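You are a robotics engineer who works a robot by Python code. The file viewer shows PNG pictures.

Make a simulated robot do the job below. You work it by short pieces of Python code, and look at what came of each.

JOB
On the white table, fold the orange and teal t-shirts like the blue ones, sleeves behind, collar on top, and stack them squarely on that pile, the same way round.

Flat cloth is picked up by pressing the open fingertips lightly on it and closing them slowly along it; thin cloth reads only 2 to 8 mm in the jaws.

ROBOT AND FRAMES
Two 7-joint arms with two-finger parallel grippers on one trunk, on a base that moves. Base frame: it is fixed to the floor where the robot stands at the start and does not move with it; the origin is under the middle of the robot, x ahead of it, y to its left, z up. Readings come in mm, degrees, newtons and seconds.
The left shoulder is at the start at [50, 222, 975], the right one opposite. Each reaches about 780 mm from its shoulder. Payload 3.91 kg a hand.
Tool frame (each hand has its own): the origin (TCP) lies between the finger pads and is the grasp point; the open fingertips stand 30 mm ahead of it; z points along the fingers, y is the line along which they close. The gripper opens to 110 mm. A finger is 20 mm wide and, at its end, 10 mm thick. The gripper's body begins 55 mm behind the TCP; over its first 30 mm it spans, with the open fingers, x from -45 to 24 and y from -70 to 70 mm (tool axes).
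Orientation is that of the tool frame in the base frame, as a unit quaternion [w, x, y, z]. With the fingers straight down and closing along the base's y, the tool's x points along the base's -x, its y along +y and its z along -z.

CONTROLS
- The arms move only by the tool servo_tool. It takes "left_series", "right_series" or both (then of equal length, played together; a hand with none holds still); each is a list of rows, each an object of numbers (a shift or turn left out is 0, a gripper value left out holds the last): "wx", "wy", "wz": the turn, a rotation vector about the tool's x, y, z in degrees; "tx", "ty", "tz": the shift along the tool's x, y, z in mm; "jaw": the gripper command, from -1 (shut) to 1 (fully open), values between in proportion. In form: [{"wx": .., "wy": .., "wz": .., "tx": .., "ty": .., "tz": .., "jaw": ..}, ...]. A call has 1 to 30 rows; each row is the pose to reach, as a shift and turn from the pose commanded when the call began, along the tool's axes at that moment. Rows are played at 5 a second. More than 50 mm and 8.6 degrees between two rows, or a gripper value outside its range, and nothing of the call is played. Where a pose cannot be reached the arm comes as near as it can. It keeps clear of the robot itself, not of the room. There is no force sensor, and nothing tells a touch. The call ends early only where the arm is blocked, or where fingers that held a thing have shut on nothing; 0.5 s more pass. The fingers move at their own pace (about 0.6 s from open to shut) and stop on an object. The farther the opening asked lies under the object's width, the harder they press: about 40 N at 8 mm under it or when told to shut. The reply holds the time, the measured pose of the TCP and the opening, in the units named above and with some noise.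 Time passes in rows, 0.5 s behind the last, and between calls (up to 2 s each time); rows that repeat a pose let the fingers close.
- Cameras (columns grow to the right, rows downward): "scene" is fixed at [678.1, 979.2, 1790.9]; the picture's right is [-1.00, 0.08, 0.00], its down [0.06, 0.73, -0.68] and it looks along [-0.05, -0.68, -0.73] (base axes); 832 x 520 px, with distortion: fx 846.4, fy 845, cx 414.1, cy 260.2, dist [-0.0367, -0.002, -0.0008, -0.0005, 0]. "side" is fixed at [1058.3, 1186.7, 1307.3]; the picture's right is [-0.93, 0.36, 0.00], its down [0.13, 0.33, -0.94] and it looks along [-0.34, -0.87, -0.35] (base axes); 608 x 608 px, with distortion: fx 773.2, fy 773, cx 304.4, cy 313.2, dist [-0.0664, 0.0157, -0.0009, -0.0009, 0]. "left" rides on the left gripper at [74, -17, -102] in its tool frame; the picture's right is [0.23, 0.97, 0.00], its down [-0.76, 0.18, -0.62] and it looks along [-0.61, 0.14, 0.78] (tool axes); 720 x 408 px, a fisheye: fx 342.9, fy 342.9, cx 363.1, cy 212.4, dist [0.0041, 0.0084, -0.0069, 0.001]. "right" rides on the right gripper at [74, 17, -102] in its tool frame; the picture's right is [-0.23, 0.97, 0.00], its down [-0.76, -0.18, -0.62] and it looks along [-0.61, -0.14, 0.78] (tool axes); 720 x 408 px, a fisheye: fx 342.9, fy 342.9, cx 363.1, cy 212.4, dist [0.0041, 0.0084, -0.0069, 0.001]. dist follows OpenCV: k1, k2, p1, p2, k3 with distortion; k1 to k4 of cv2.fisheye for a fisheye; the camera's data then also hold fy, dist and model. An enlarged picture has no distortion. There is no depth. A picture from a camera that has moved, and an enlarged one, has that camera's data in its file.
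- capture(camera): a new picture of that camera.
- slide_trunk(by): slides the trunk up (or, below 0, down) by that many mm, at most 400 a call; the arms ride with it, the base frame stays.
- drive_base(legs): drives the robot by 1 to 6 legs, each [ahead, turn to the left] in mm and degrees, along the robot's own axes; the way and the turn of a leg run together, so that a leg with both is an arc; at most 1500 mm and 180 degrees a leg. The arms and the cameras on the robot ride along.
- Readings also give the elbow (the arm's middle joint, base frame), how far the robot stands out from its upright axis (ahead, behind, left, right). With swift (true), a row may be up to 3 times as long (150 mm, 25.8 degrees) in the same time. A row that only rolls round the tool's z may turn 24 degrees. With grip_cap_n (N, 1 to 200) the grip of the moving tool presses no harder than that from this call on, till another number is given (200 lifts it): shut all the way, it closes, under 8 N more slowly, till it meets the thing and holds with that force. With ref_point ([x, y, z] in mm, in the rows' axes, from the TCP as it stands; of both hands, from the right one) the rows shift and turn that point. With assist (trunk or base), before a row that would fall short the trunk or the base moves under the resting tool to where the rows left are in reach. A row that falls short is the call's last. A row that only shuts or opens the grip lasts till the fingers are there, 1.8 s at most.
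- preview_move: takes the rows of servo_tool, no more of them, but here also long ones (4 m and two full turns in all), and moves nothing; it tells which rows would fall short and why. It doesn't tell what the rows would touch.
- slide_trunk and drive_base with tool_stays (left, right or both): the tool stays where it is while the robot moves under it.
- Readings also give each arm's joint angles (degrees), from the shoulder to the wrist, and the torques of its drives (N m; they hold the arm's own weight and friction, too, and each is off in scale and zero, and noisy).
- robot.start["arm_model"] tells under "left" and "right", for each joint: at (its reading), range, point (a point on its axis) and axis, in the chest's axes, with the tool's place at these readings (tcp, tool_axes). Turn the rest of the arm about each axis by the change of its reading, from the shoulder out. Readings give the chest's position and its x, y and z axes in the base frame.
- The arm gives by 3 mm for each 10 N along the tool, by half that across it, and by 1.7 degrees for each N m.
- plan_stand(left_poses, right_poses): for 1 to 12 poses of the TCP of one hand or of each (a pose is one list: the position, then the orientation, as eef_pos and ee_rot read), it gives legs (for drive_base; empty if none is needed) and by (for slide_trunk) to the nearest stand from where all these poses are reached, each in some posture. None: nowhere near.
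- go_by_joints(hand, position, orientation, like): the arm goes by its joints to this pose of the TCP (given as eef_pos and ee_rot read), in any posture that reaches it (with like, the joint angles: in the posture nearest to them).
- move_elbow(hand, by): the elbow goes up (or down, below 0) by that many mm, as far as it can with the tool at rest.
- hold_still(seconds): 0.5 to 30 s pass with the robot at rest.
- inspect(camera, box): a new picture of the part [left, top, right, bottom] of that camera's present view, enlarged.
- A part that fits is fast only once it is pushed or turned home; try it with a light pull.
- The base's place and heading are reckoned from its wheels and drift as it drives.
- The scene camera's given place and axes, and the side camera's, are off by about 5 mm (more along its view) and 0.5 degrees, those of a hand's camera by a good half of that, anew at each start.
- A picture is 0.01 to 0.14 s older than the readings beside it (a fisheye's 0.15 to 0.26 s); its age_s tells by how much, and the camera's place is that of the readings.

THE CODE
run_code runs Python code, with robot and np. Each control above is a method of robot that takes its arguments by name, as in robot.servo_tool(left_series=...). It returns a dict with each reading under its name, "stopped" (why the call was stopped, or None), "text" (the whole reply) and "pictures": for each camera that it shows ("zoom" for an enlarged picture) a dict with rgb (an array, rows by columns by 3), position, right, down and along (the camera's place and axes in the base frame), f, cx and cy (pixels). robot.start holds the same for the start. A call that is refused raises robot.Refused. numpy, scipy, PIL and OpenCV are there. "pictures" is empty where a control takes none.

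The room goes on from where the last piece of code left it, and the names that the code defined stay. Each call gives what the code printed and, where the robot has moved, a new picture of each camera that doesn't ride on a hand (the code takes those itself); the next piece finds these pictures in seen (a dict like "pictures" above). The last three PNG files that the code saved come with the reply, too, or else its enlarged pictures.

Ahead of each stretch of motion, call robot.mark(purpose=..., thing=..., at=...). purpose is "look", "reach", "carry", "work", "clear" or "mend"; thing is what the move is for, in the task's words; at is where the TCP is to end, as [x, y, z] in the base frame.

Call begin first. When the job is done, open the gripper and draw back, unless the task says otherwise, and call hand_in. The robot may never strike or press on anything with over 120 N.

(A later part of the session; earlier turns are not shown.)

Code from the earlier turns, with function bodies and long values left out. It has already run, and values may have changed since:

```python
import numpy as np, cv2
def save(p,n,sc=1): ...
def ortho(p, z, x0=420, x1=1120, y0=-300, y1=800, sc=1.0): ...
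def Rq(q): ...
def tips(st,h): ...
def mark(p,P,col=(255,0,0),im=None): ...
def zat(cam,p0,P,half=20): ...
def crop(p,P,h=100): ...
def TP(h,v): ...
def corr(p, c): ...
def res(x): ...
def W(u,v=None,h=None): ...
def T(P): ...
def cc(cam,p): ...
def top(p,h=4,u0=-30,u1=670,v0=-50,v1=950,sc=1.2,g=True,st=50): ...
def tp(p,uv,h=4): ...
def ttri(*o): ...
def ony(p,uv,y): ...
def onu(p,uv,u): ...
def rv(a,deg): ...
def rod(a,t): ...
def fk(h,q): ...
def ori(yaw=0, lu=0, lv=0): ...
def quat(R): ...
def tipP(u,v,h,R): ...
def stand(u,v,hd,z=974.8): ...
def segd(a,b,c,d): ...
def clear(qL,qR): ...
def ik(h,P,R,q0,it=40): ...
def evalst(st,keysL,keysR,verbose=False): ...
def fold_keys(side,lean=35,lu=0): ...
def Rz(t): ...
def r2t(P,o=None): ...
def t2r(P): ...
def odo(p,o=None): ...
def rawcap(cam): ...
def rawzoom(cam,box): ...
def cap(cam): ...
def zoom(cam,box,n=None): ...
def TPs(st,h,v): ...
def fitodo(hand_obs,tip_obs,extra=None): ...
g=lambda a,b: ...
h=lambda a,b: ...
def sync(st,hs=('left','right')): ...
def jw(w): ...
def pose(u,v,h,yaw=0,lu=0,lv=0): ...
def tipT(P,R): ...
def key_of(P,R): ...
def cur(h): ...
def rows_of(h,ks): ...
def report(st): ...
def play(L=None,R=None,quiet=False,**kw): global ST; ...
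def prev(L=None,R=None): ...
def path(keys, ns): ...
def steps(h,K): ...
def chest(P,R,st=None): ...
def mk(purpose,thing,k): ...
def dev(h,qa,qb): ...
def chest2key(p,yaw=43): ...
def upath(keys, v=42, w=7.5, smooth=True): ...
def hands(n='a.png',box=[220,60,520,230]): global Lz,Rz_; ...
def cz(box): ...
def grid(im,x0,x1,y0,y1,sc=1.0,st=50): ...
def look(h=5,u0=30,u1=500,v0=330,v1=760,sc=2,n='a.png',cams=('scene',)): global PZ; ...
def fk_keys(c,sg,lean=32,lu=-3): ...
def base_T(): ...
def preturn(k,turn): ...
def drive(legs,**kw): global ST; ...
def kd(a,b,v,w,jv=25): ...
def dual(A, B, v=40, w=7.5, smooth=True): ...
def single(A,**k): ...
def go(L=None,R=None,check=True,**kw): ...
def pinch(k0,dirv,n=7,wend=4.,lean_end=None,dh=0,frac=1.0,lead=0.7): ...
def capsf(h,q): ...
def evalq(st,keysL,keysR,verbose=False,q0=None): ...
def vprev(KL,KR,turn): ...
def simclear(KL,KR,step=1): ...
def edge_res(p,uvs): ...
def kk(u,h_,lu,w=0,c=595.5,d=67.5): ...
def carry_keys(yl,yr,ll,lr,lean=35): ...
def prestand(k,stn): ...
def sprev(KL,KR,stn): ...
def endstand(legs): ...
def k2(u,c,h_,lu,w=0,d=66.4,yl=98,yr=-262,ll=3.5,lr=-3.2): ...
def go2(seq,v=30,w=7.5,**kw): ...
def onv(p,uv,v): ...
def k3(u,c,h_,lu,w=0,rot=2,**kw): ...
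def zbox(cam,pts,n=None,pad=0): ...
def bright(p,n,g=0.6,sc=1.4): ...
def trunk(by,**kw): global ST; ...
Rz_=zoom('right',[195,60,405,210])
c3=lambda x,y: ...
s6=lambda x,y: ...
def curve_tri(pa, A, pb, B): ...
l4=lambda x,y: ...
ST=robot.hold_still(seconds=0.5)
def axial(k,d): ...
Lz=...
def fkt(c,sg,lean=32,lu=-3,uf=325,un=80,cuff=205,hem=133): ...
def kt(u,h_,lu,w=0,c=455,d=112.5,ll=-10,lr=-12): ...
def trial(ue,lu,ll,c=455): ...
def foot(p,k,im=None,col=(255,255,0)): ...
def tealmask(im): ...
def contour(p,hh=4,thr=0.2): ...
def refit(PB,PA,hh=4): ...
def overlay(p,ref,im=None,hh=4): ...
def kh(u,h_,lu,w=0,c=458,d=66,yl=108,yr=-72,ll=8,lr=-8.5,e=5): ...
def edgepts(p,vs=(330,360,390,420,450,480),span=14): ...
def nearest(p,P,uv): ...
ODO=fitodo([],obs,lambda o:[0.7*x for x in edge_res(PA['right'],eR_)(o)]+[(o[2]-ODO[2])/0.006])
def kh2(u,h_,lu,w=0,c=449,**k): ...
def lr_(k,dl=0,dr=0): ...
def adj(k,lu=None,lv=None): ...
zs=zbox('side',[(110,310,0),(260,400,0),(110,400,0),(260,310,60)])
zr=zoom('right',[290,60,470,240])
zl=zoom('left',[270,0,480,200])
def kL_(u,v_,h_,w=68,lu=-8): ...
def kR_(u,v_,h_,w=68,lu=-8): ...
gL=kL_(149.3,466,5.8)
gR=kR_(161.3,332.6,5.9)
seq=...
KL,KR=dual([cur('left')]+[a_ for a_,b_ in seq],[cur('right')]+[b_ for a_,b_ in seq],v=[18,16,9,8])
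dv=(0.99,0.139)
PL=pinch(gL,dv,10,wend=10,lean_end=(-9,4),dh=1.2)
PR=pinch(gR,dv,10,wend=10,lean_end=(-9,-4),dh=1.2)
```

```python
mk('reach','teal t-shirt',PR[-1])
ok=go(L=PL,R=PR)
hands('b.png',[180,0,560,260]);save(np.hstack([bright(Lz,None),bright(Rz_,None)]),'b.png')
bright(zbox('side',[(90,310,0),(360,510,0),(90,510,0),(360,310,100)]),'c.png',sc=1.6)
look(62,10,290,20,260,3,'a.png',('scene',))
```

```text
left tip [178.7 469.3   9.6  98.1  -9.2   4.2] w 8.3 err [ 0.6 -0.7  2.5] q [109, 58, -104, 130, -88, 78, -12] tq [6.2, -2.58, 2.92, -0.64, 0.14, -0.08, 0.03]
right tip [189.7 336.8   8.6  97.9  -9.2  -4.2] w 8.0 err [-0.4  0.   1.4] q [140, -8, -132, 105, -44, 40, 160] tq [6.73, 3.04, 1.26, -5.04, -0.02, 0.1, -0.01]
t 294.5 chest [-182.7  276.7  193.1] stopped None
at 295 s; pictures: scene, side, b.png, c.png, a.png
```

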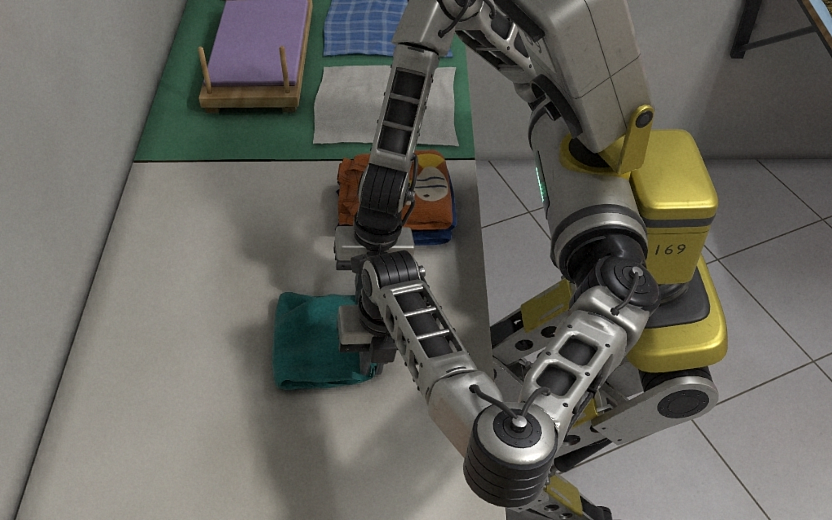

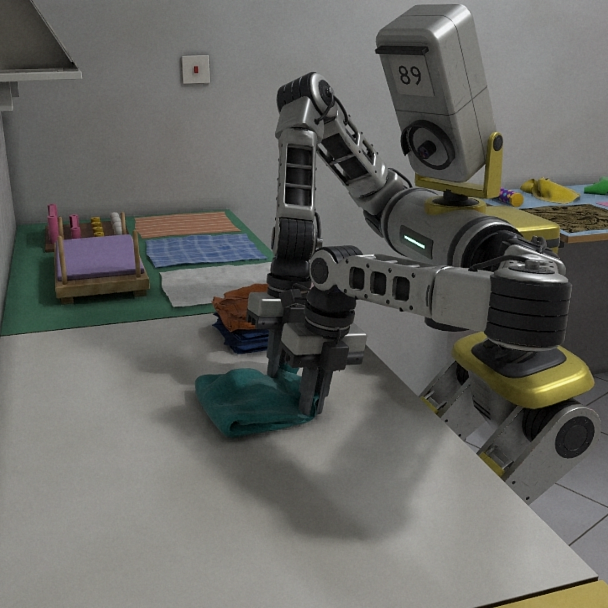

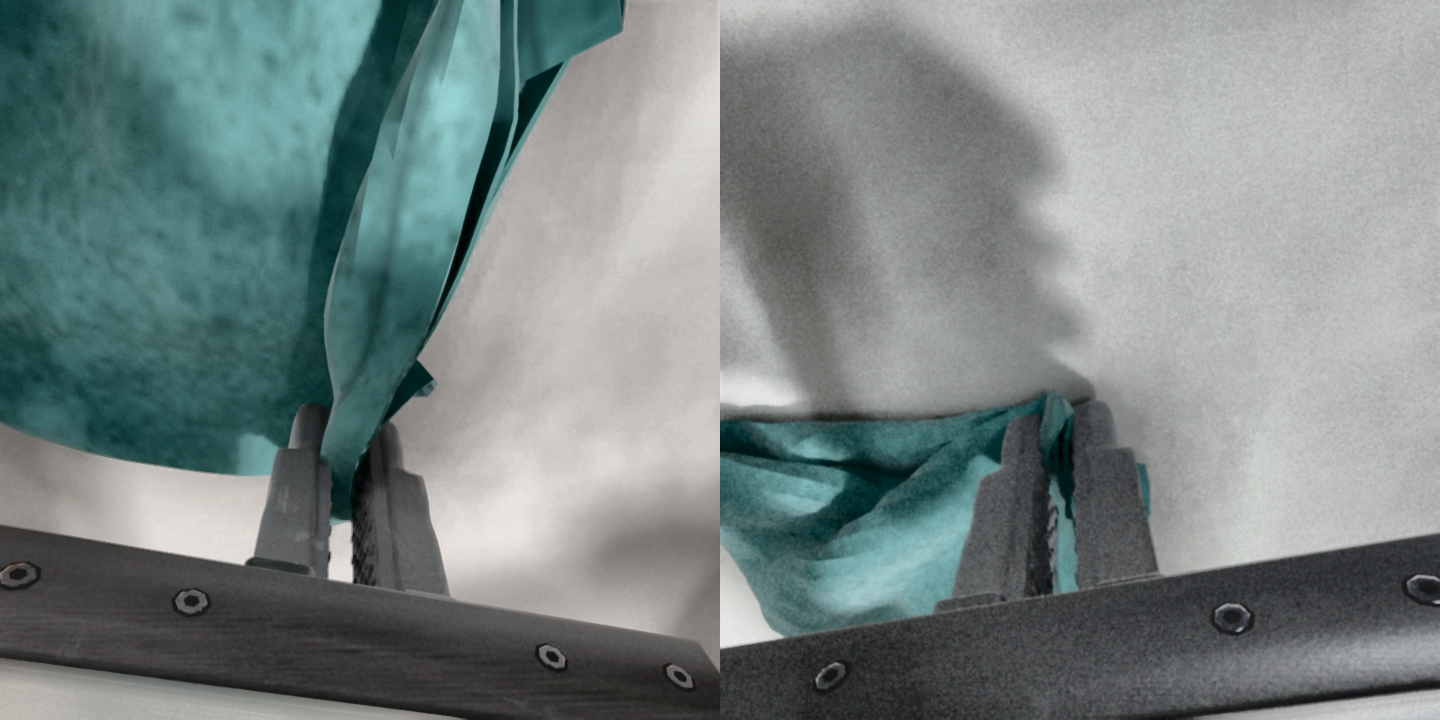

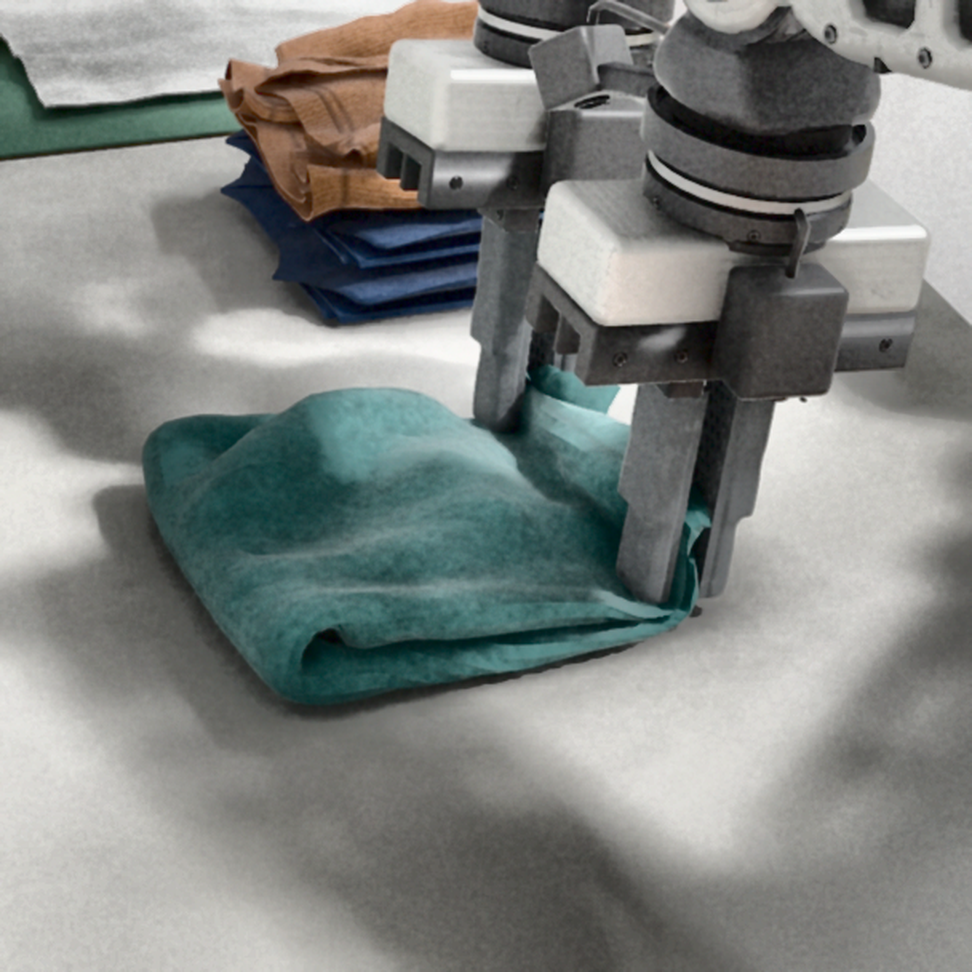

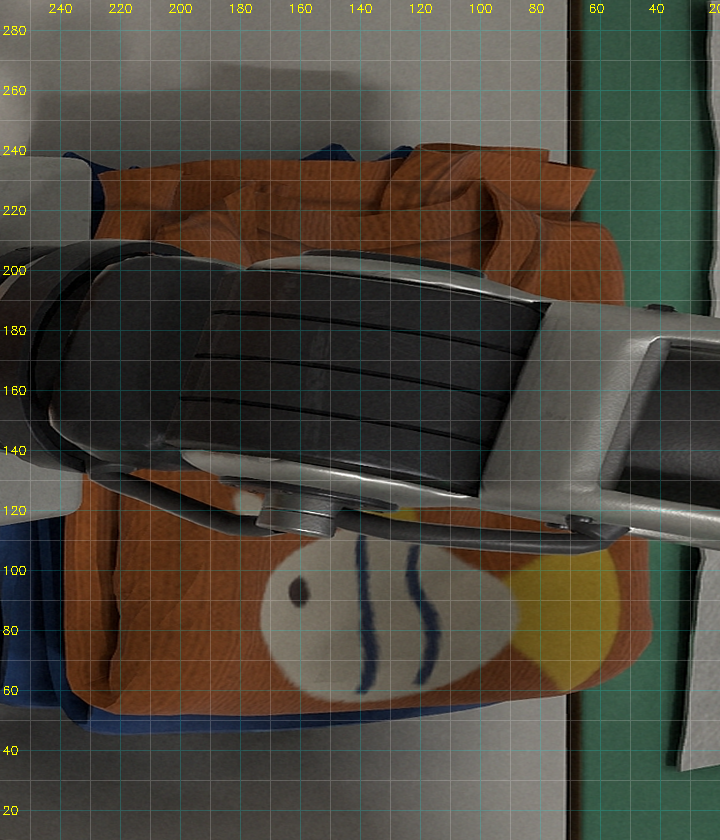

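```python
def k4(u,c,h_,lu,w=0,rot=2,rel=4,d=66.7,ll=4,lr=-4):
    s_,c2=np.sin(np.radians(rot)),np.cos(np.radians(rot))
    return [u-d*s_,c+d*c2,h_,90+rot+rel,lu,ll,w],[u+d*s_,c-d*c2,h_,-270+rot+rel,lu,lr,w]
seq=[k4(190,404,50,-8,rot=5,rel=3),k4(205,405,125,-5,rot=5,rel=3),k4(195,385,200,-2,rot=4),k4(135,285,250,3,rot=3),k4(56,134,252,9)]
KL,KR=dual([cur('left')]+[a_ for a_,b_ in seq],[cur('right')]+[b_ for a_,b_ in seq],v=[24,28,30,34,32])
sc_=simclear(KL,KR,2);print(len(KL),sc_)
if min(x[0] for x in sc_)>=10:
    mk('carry','teal t-shirt',seq[-1][1])
    ok=go(L=KL,R=KR)
    zs=zbox('side',[(0,40,40),(260,230,0),(0,230,270),(260,40,270)]);bright(zs,'c.png',sc=1.6)
    zd=zbox('scene',[(0,40,40),(260,230,0),(0,230,270),(260,40,270)]);bright(zd,'a.png',sc=1.4)
    pl=cap('left');pr=cap('right');save(np.vstack([bright(pl,None),bright(pr,None)]),'b.png',1.5)
```

```text
18 [(16, 161, 0), (16, 177, 0), (16, 185, 0), (16, 188, 0), (17, 194, 0), (16, 200, 0), (16, 169, 0), (16, 141, 0), (16, 126, 0)]
left tip [ 53.8 200.7 252.2  96.    9.    4.1] w 7.4 err [0.2 0.1 0.2] q [136, 2, -83, 86, -35, 95, 6] tq [7.75, 3.73, 3.83, -3.61, 0.15, -0.15, -0.01]
right tip [ 57.7  67.4 251.9  96.2   8.8  -4.1] w 7.7 err [-0.7  0.  -0.1] q [159, 56, -111, 114, -30, 109, 148] tq [4.27, -5.36, 2.5, -6.64, 0.22, 0.31, -0.05]
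t 298.7 chest [-182.3  277.   193.2] stopped None
at 299 s; pictures: scene, side, c.png, a.png, b.png
```

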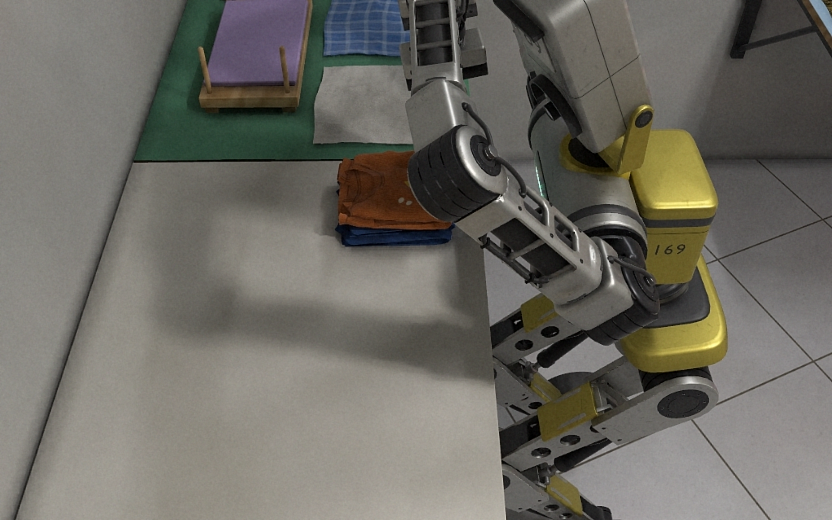

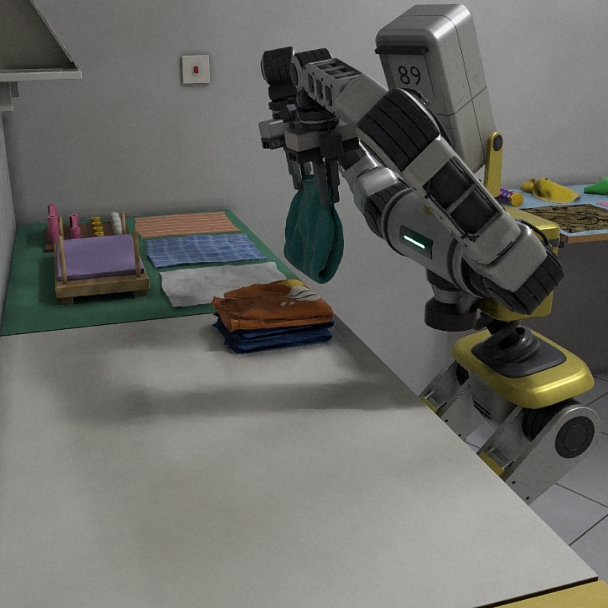

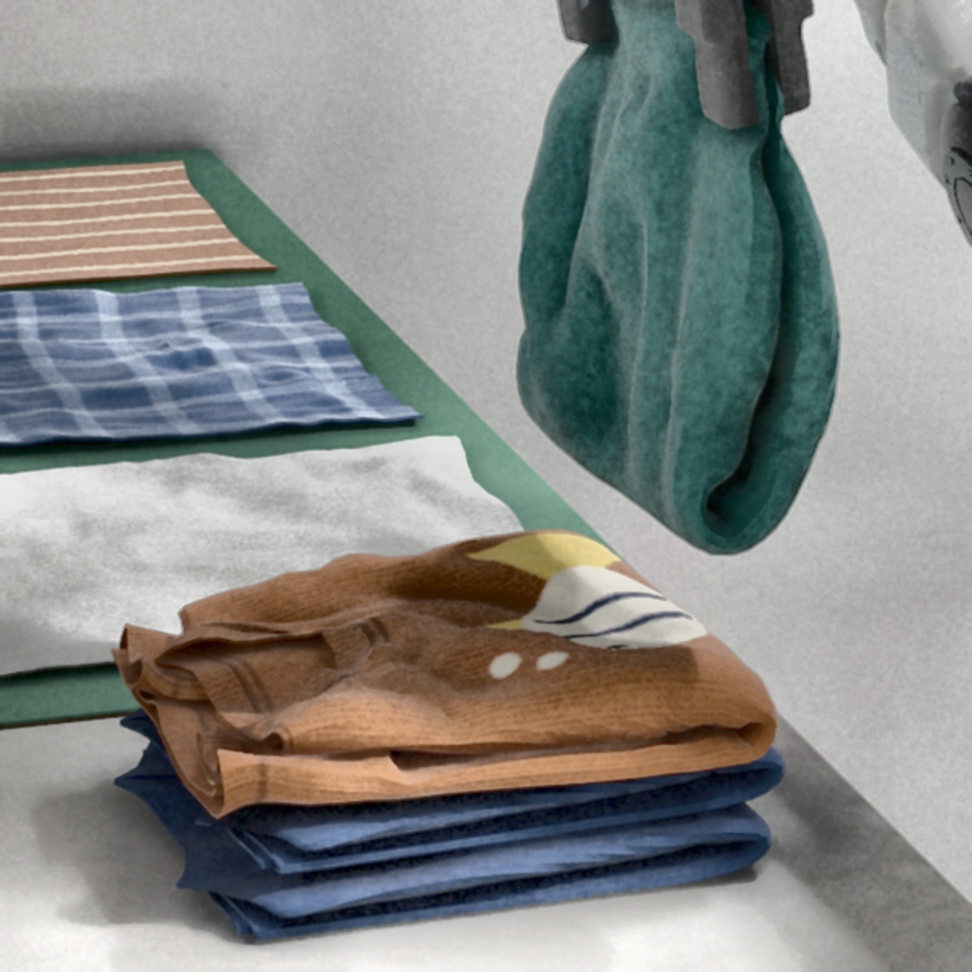

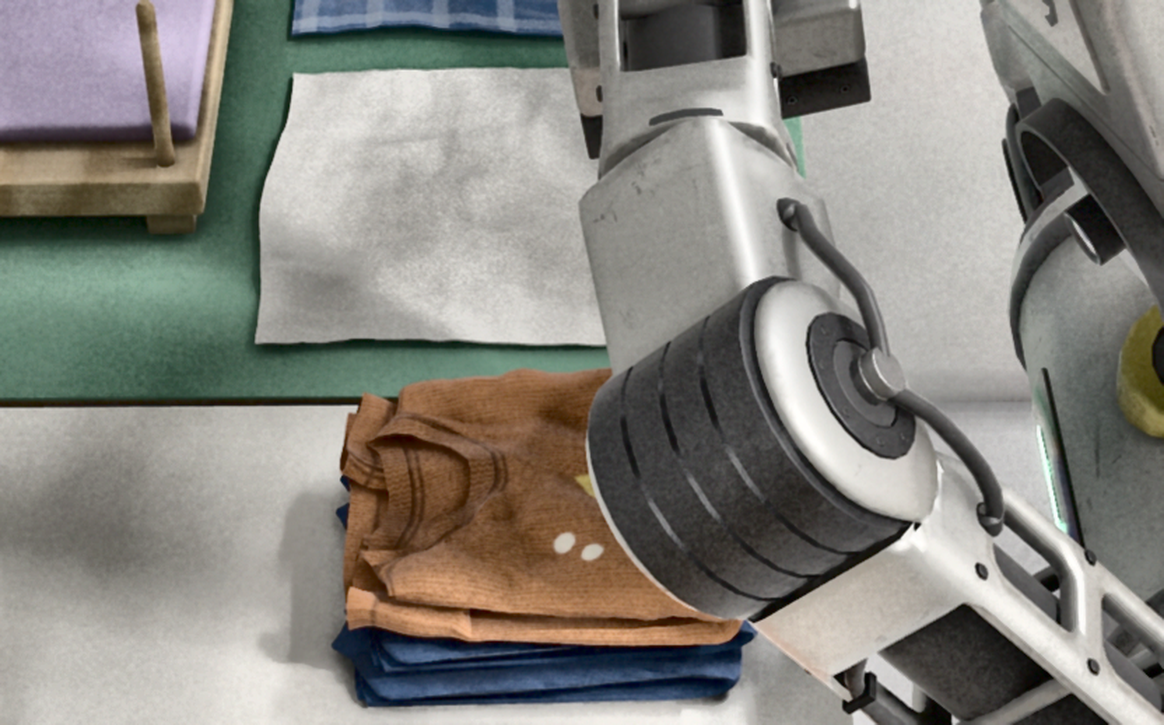

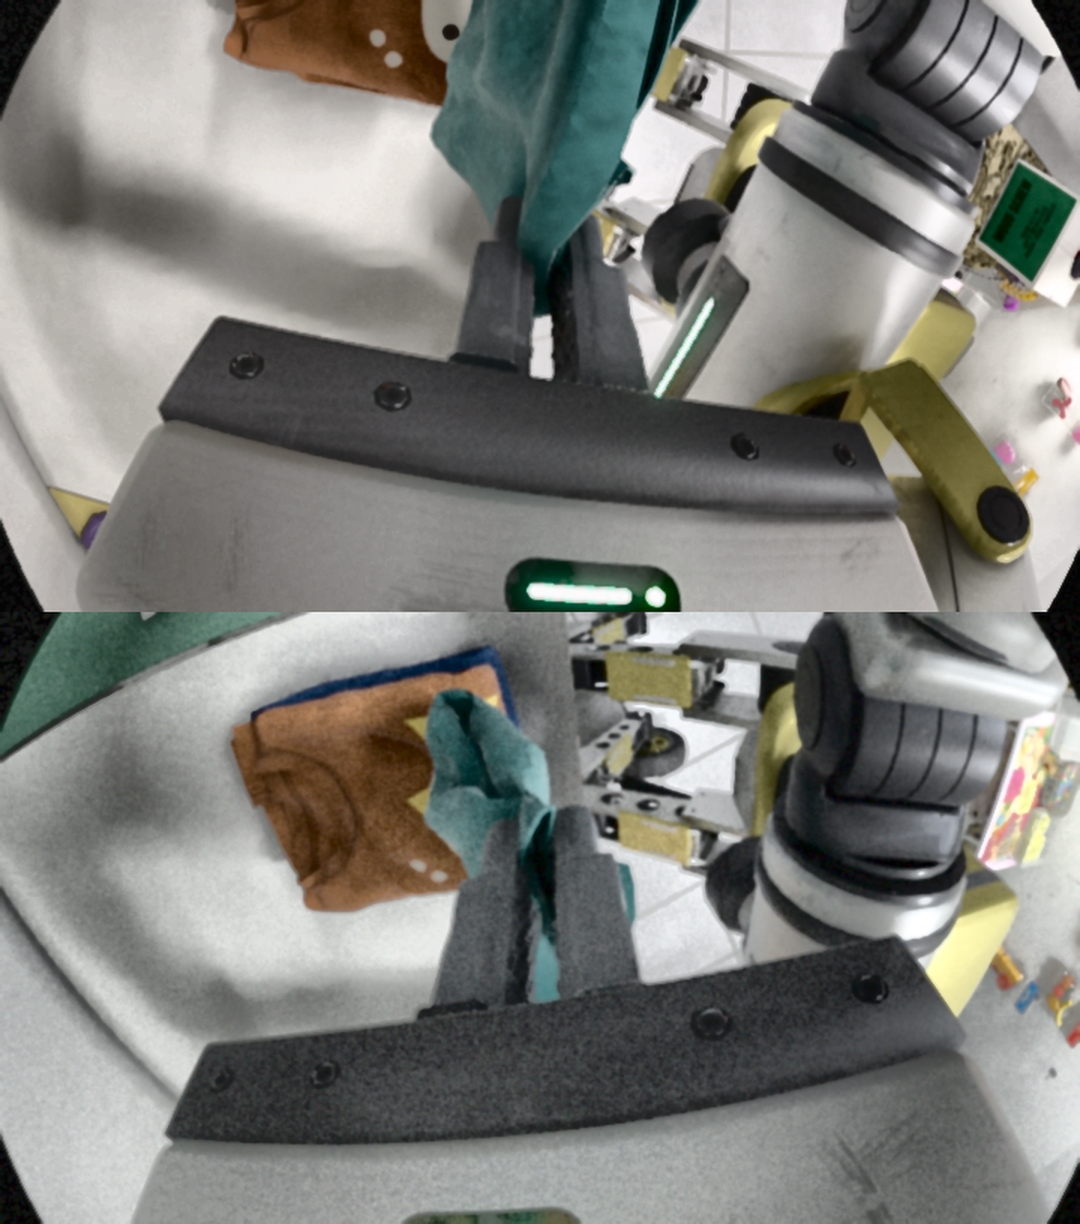

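```python
zl=zoom('left',[200,0,400,150]);zr=zoom('right',[230,10,400,200]);zl0=rawzoom('left',[200,0,400,150]);zr0=rawzoom('right',[230,10,400,200])
def blob(p,uv,r_=9):
    im=p['rgb'].astype(float).min(2);x_,y_=np.round(uv).astype(int)
    for _ in range(3):
        w_=im[y_-r_:y_+r_+1,x_-r_:x_+r_+1];m_=w_>(w_.max()+np.median(w_))/2
        n_,lb=cv2.connectedComponents(m_.astype(np.uint8));ys,xs=np.nonzero(m_);j=np.argmin((xs-r_)**2+(ys-r_)**2);ys,xs=np.nonzero(lb==lb[ys[j],xs[j]])
        c2=np.array([x_-r_+xs.mean(),y_-r_+ys.mean()]);x_,y_=np.round(c2).astype(int)
    return c2
D1_=ttri((zd,blob(zd,np.array((564,543))/1.4,12)),(zs,blob(zs,np.array((504,666))/1.6,14)));D2_=ttri((zd,blob(zd,np.array((592,552))/1.4,12)),(zs,blob(zs,np.array((551,660))/1.6,14)))
print(D1_,D2_)
Pd=[W(*D1_[0]),W(*D2_[0])]
save(np.hstack([mark(zl,Pd,im=bright(zl,None)),mark(zr,Pd,im=bright(zr,None))]),'b.png')
P_=r2t(np.vstack([tips(ST,'right'),tips(ST,'left')]))
save(mark(zs,P_,im=bright(zs,None)),'c.png',1.6)
print('bottom left',[onv(zs,np.array((725,553))/1.6,v_).round(0) for v_ in (200,215,230)])
print('bottom right',[onv(zs,np.array((535,425))/1.6,v_).round(0) for v_ in (45,60,75)])
print('pile top far side',[onv(zs,np.array(x_)/1.6,v_).round(0) for x_,v_ in (((540,531),65),((350,555),65),((185,608),70))],'near',[onv(zs,np.array(x_)/1.6,v_).round(0) for x_,v_ in (((700,680),205),((400,715),205),((775,720),215),((783,770),221),((770,840),221))])
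```

```text
(array([134.4, 181.2,  72.1]), [0.1, 0.1]) (array([121.7, 191.2,  75.7]), [0.0, 0.0])
bottom left [array([ 66., 200., 109.]), array([ 71., 215., 114.]), array([ 76., 230., 119.])]
bottom right [array([ 84.,  45., 110.]), array([ 88.,  60., 115.]), array([ 93.,  75., 119.])]
pile top far side [array([88., 65., 77.]), array([157.,  65.,  75.]), array([217.,  70.,  64.])] near [array([ 76., 205.,  68.]), array([176., 205.,  68.]), array([ 53., 215.,  56.]), array([ 53., 221.,  40.]), array([ 57., 221.,  17.])]
at 299 s; pictures: b.png, c.png
```

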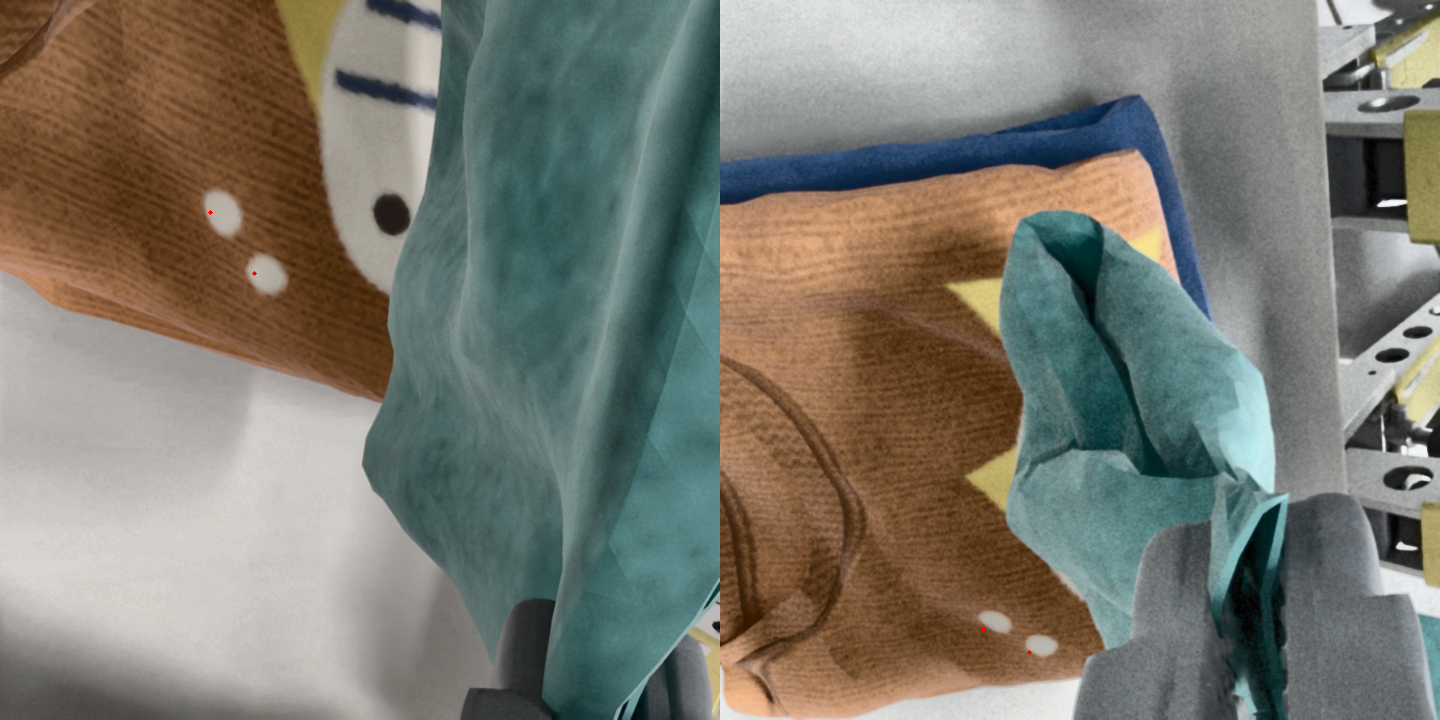

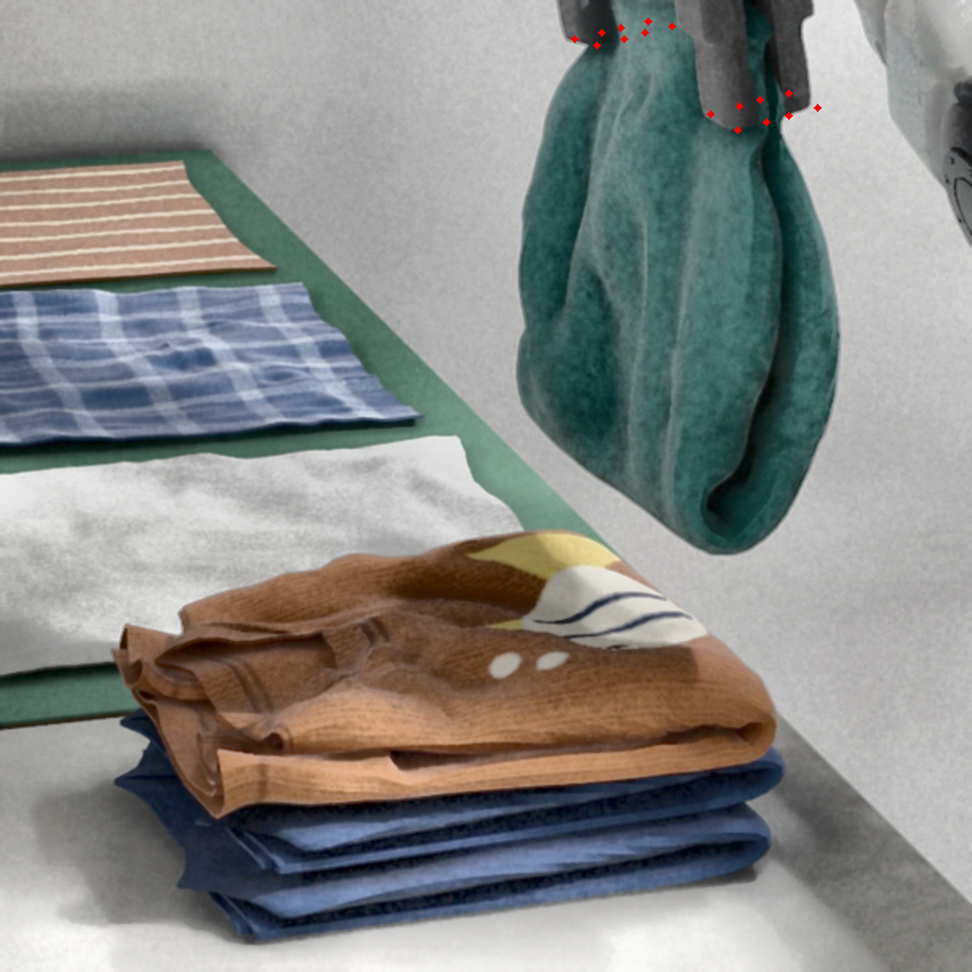

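```python
ho=[(zl0,Pd[0],blob(zl0,(222,213),26),0.004),(zl0,Pd[1],blob(zl0,(267,274),26),0.004),(zr0,Pd[0],blob(zr0,(994-720,622),20),0.004),(zr0,Pd[1],blob(zr0,(1041-720,645),20),0.004)]
print([x[2] for x in ho])
old=ODO.copy()
ODO=fitodo(ho,[],lambda o:[(o[2]-old[2])/0.004])
print(cur('left'),cur('right'))
zl=odo(zl0);zr=odo(zr0)
print('right corner',ttri((zr,(1055-720,213)),(zs,np.array((530,412))/1.6)),ttri((zr,(1020-720,225)),(zs,np.array((519,385))/1.6)))
print('left corner',ttri((zl,(364,458)),(zs,np.array((700,545))/1.6)),[tp(zl,(364,458),hh).round(0) for hh in (115,130,150)])
print('right by height',[tp(zr,(1055-720,213),hh).round(0) for hh in (112,120,130)])
print('pile right edge: orange',tp(zr,[(1135-720,150),(900-720,180),(740-720,203)],62).round(0),'blue',tp(zr,[(1140-720,96),(900-720,143),(740-720,158)],30).round(0))
print('orange left',tp(zl,[(60,303),(200,345),(380,400)],50).round(0))
```

```text
[array([222.3, 212.1]), array([265.5, 274.2]), array([275.3, 620.9]), array([320.8, 645.1])]
odo [9.  2.7] -0.13 [ 0.4  0.   0.6 -0.3 -0.6  0.8 -0.5  0.5  0. ]
[ 57.1 201.8 252.   96.    9.    4.    0. ] [  61.8   68.5  252.  -264.     9.    -4.     0. ]
right corner (array([ 84.8,  51.3, 116.7]), [2.5, 2.5]) (array([ 90.4,  50.4, 126.7]), [0.6, 0.6])
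left corner (array([ 85.7, 220.2, 119.4]), [4.7, 4.7]) [array([[ 90., 220., 115.]]), array([[ 91., 216., 130.]]), array([[ 92., 210., 150.]])]
right by height [array([[ 83.,  53., 112.]]), array([[ 82.,  51., 120.]]), array([[ 82.,  49., 130.]])]
pile right edge: orange [[ 61.  54.  62.]
 [121.  52.  62.]
 [162.  51.  62.]] blue [[ 56.  48.  30.]
 [123.  49.  30.]
 [166.  47.  30.]]
orange left [[177. 220.  50.]
 [139. 220.  50.]
 [ 86. 220.  50.]]
at 299 s; pictures: none, as the robot has not moved
```

```python
seq=[k4(44,135.5,236,16,rot=0.5,rel=5),k4(42,135.5,211,21,rot=0,rel=5)]
KL,KR=dual([cur('left')]+[a_ for a_,b_ in seq],[cur('right')]+[b_ for a_,b_ in seq],v=14)
sc_=simclear(KL,KR,1);print(len(KL),sc_)
if min(x[0] for x in sc_)>=10:
    mk('carry','teal t-shirt',seq[-1][1])
    ok=go(L=KL,R=KR)
    zs=zbox('side',[(0,40,40),(260,230,0),(0,230,240),(260,40,240)]);bright(zs,'c.png',sc=1.6)
    pl=cap('left');pr=cap('right');save(np.vstack([bright(pl,None),bright(pr,None)]),'b.png',1.5)
```

```text
5 [(16, 123, 0), (17, 122, 0), (17, 125, 0), (16, 124, 0), (16, 122, 0)]
left tip [ 42.6 201.8 210.9  95.2  20.8   4. ] w 7.0 err [ 0.5 -0.5 -0. ] q [127, 3, -85, 90, -32, 92, 6] tq [8.8, 3.24, 4.57, -3.2, 0.42, -0.1, 0.04]
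right tip [ 41.4  69.  211.   95.   21.1  -4.2] w 7.7 err [-0.5  0.1 -0. ] q [153, 58, -115, 119, -26, 107, 150] tq [5.08, -5.28, 3.52, -6.33, 0.35, 0.27, 0.04]
t 300.5 chest [-178.8  278.   193.2] stopped None
at 301 s; pictures: scene, side, c.png, b.png
```

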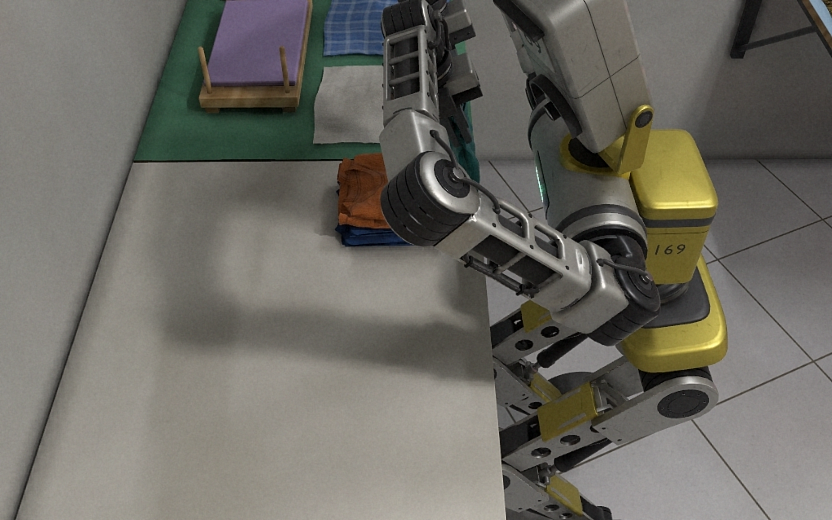

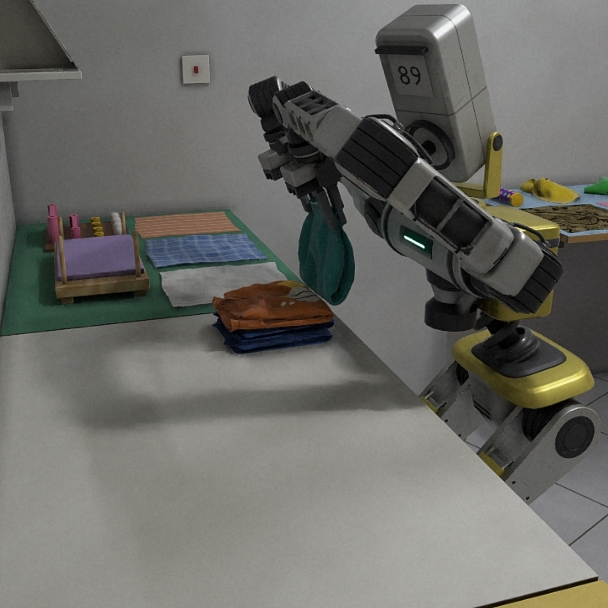

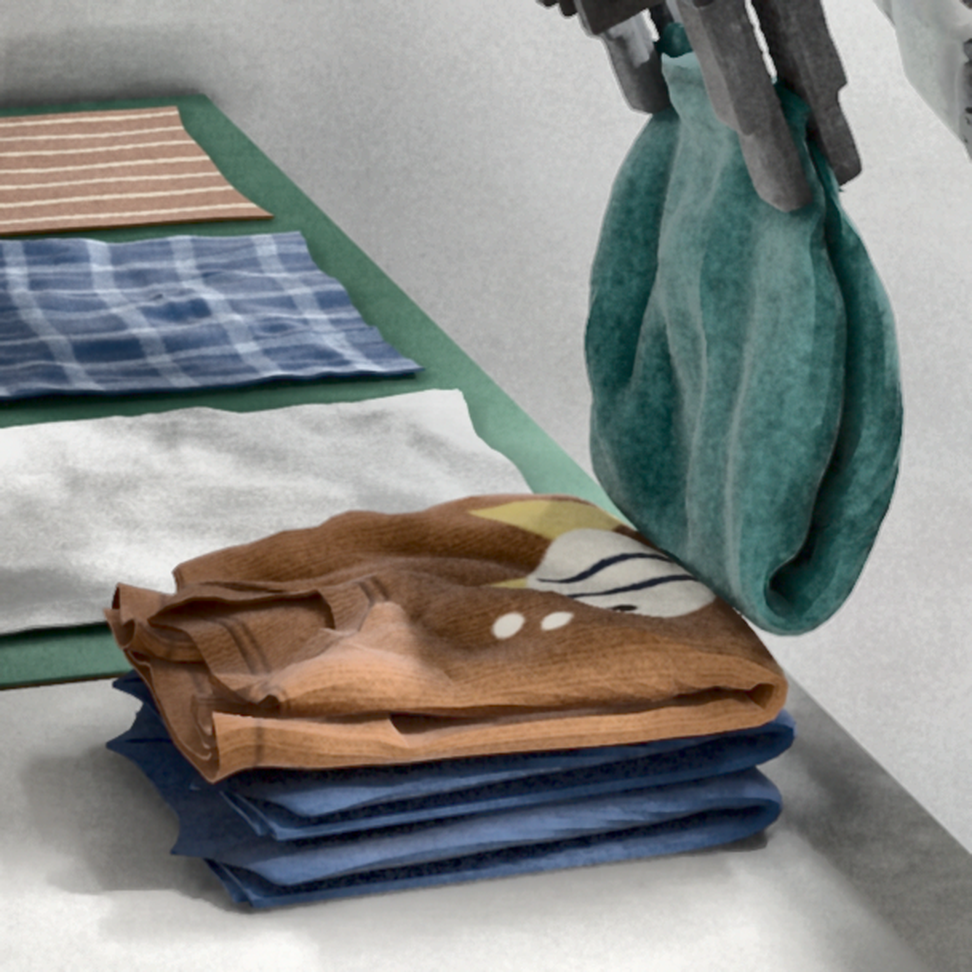

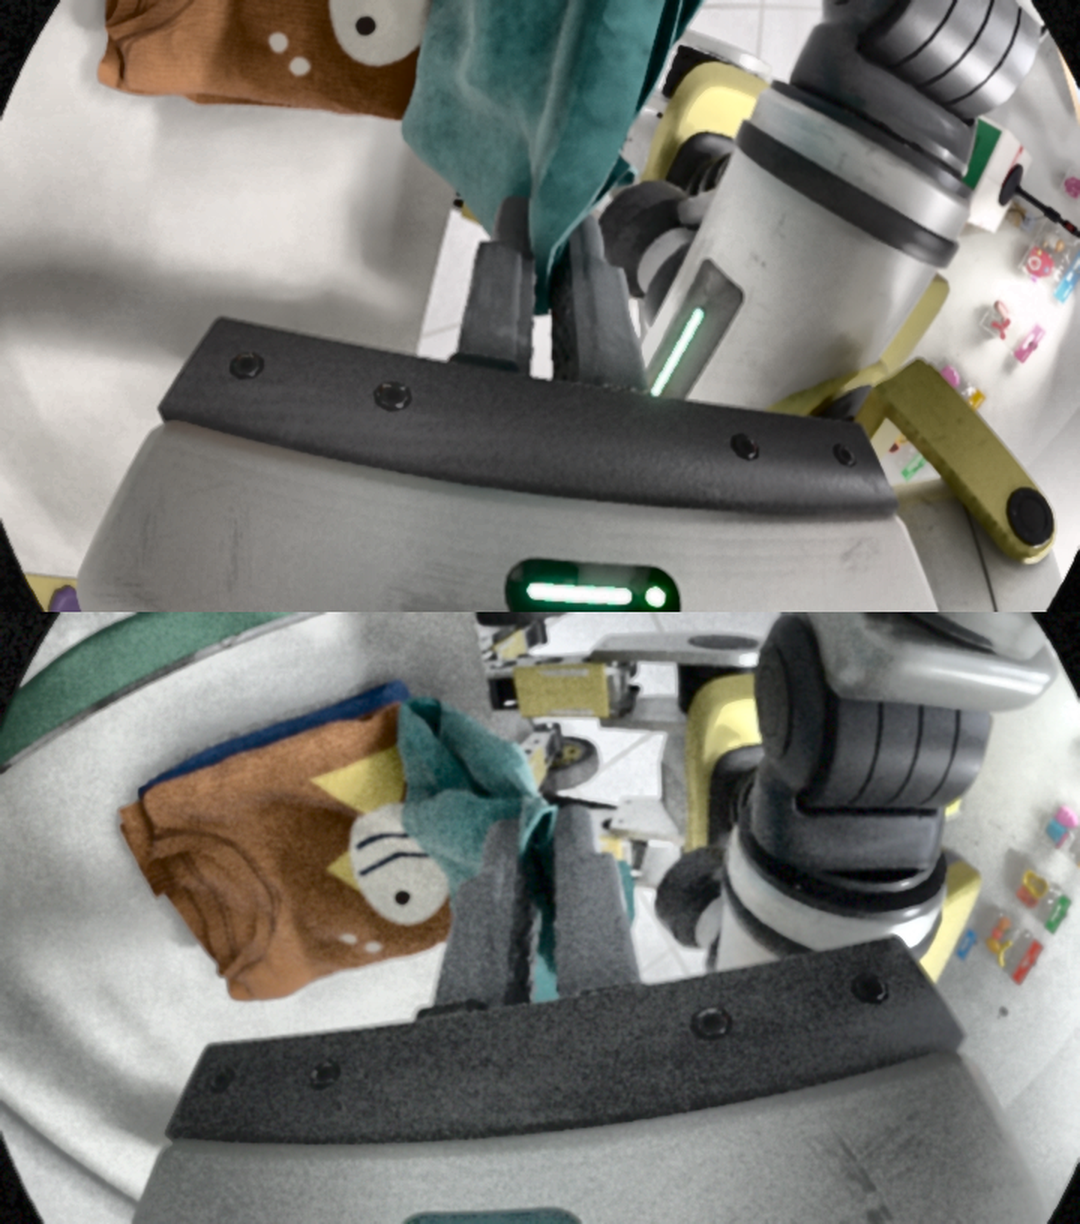

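```python
seq=[k4(62,135.5,202,23,rot=0,rel=5),k4(100,135.5,191,27,rot=0.5,rel=5),k4(138,135.5,166,32,rot=1,rel=5),k4(167,135.5,134,38,rot=1.5,rel=5),k4(181,135.5,103,43,rot=2,rel=5)]
KL,KR=dual([cur('left')]+[a_ for a_,b_ in seq],[cur('right')]+[b_ for a_,b_ in seq],v=19)
sc_=simclear(KL,KR,1);print(len(KL),sc_)
if min(x[0] for x in sc_)>=10:
    mk('carry','teal t-shirt',seq[-1][1])
    ok=go(L=KL,R=KR)
    zs=zbox('side',[(20,40,0),(300,230,0),(20,230,0),(300,40,170)]);bright(zs,'c.png',sc=1.6)
    look(85,10,290,20,260,3,'a.png',('scene',))
    pl=cap('left');pr=cap('right');save(np.vstack([bright(pl,None),bright(pr,None)]),'b.png',1.5)
```

```text
12 [(16, 129, 0), (16, 141, 0), (16, 156, 0), (16, 170, 0), (16, 184, 0), (16, 183, 0), (16, 182, 0), (16, 180, 0), (15, 179, 0), (15, 177, 0), (15, 176, 0), (15, 175, 0)]
left tip [178.2 202.2 102.8  97.   43.    4.1] w 7.0 err [-0.4  0.1 -0.2] q [102, -8, -96, 50, -36, 110, -19] tq [13.55, 1.11, 4.4, -1.1, 0.64, 0.12, 0.04]
right tip [182.7  68.8 103.   96.9  42.9  -4.1] w 7.7 err [-0.7 -0.   0. ] q [120, 38, -123, 84, -35, 111, 124] tq [9.9, -2.51, 4.76, -3.38, 0.29, 0.71, 0.09]
t 304.2 chest [-179.   278.   193.4] stopped None
at 306 s; pictures: scene, side, c.png, a.png, b.png
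```

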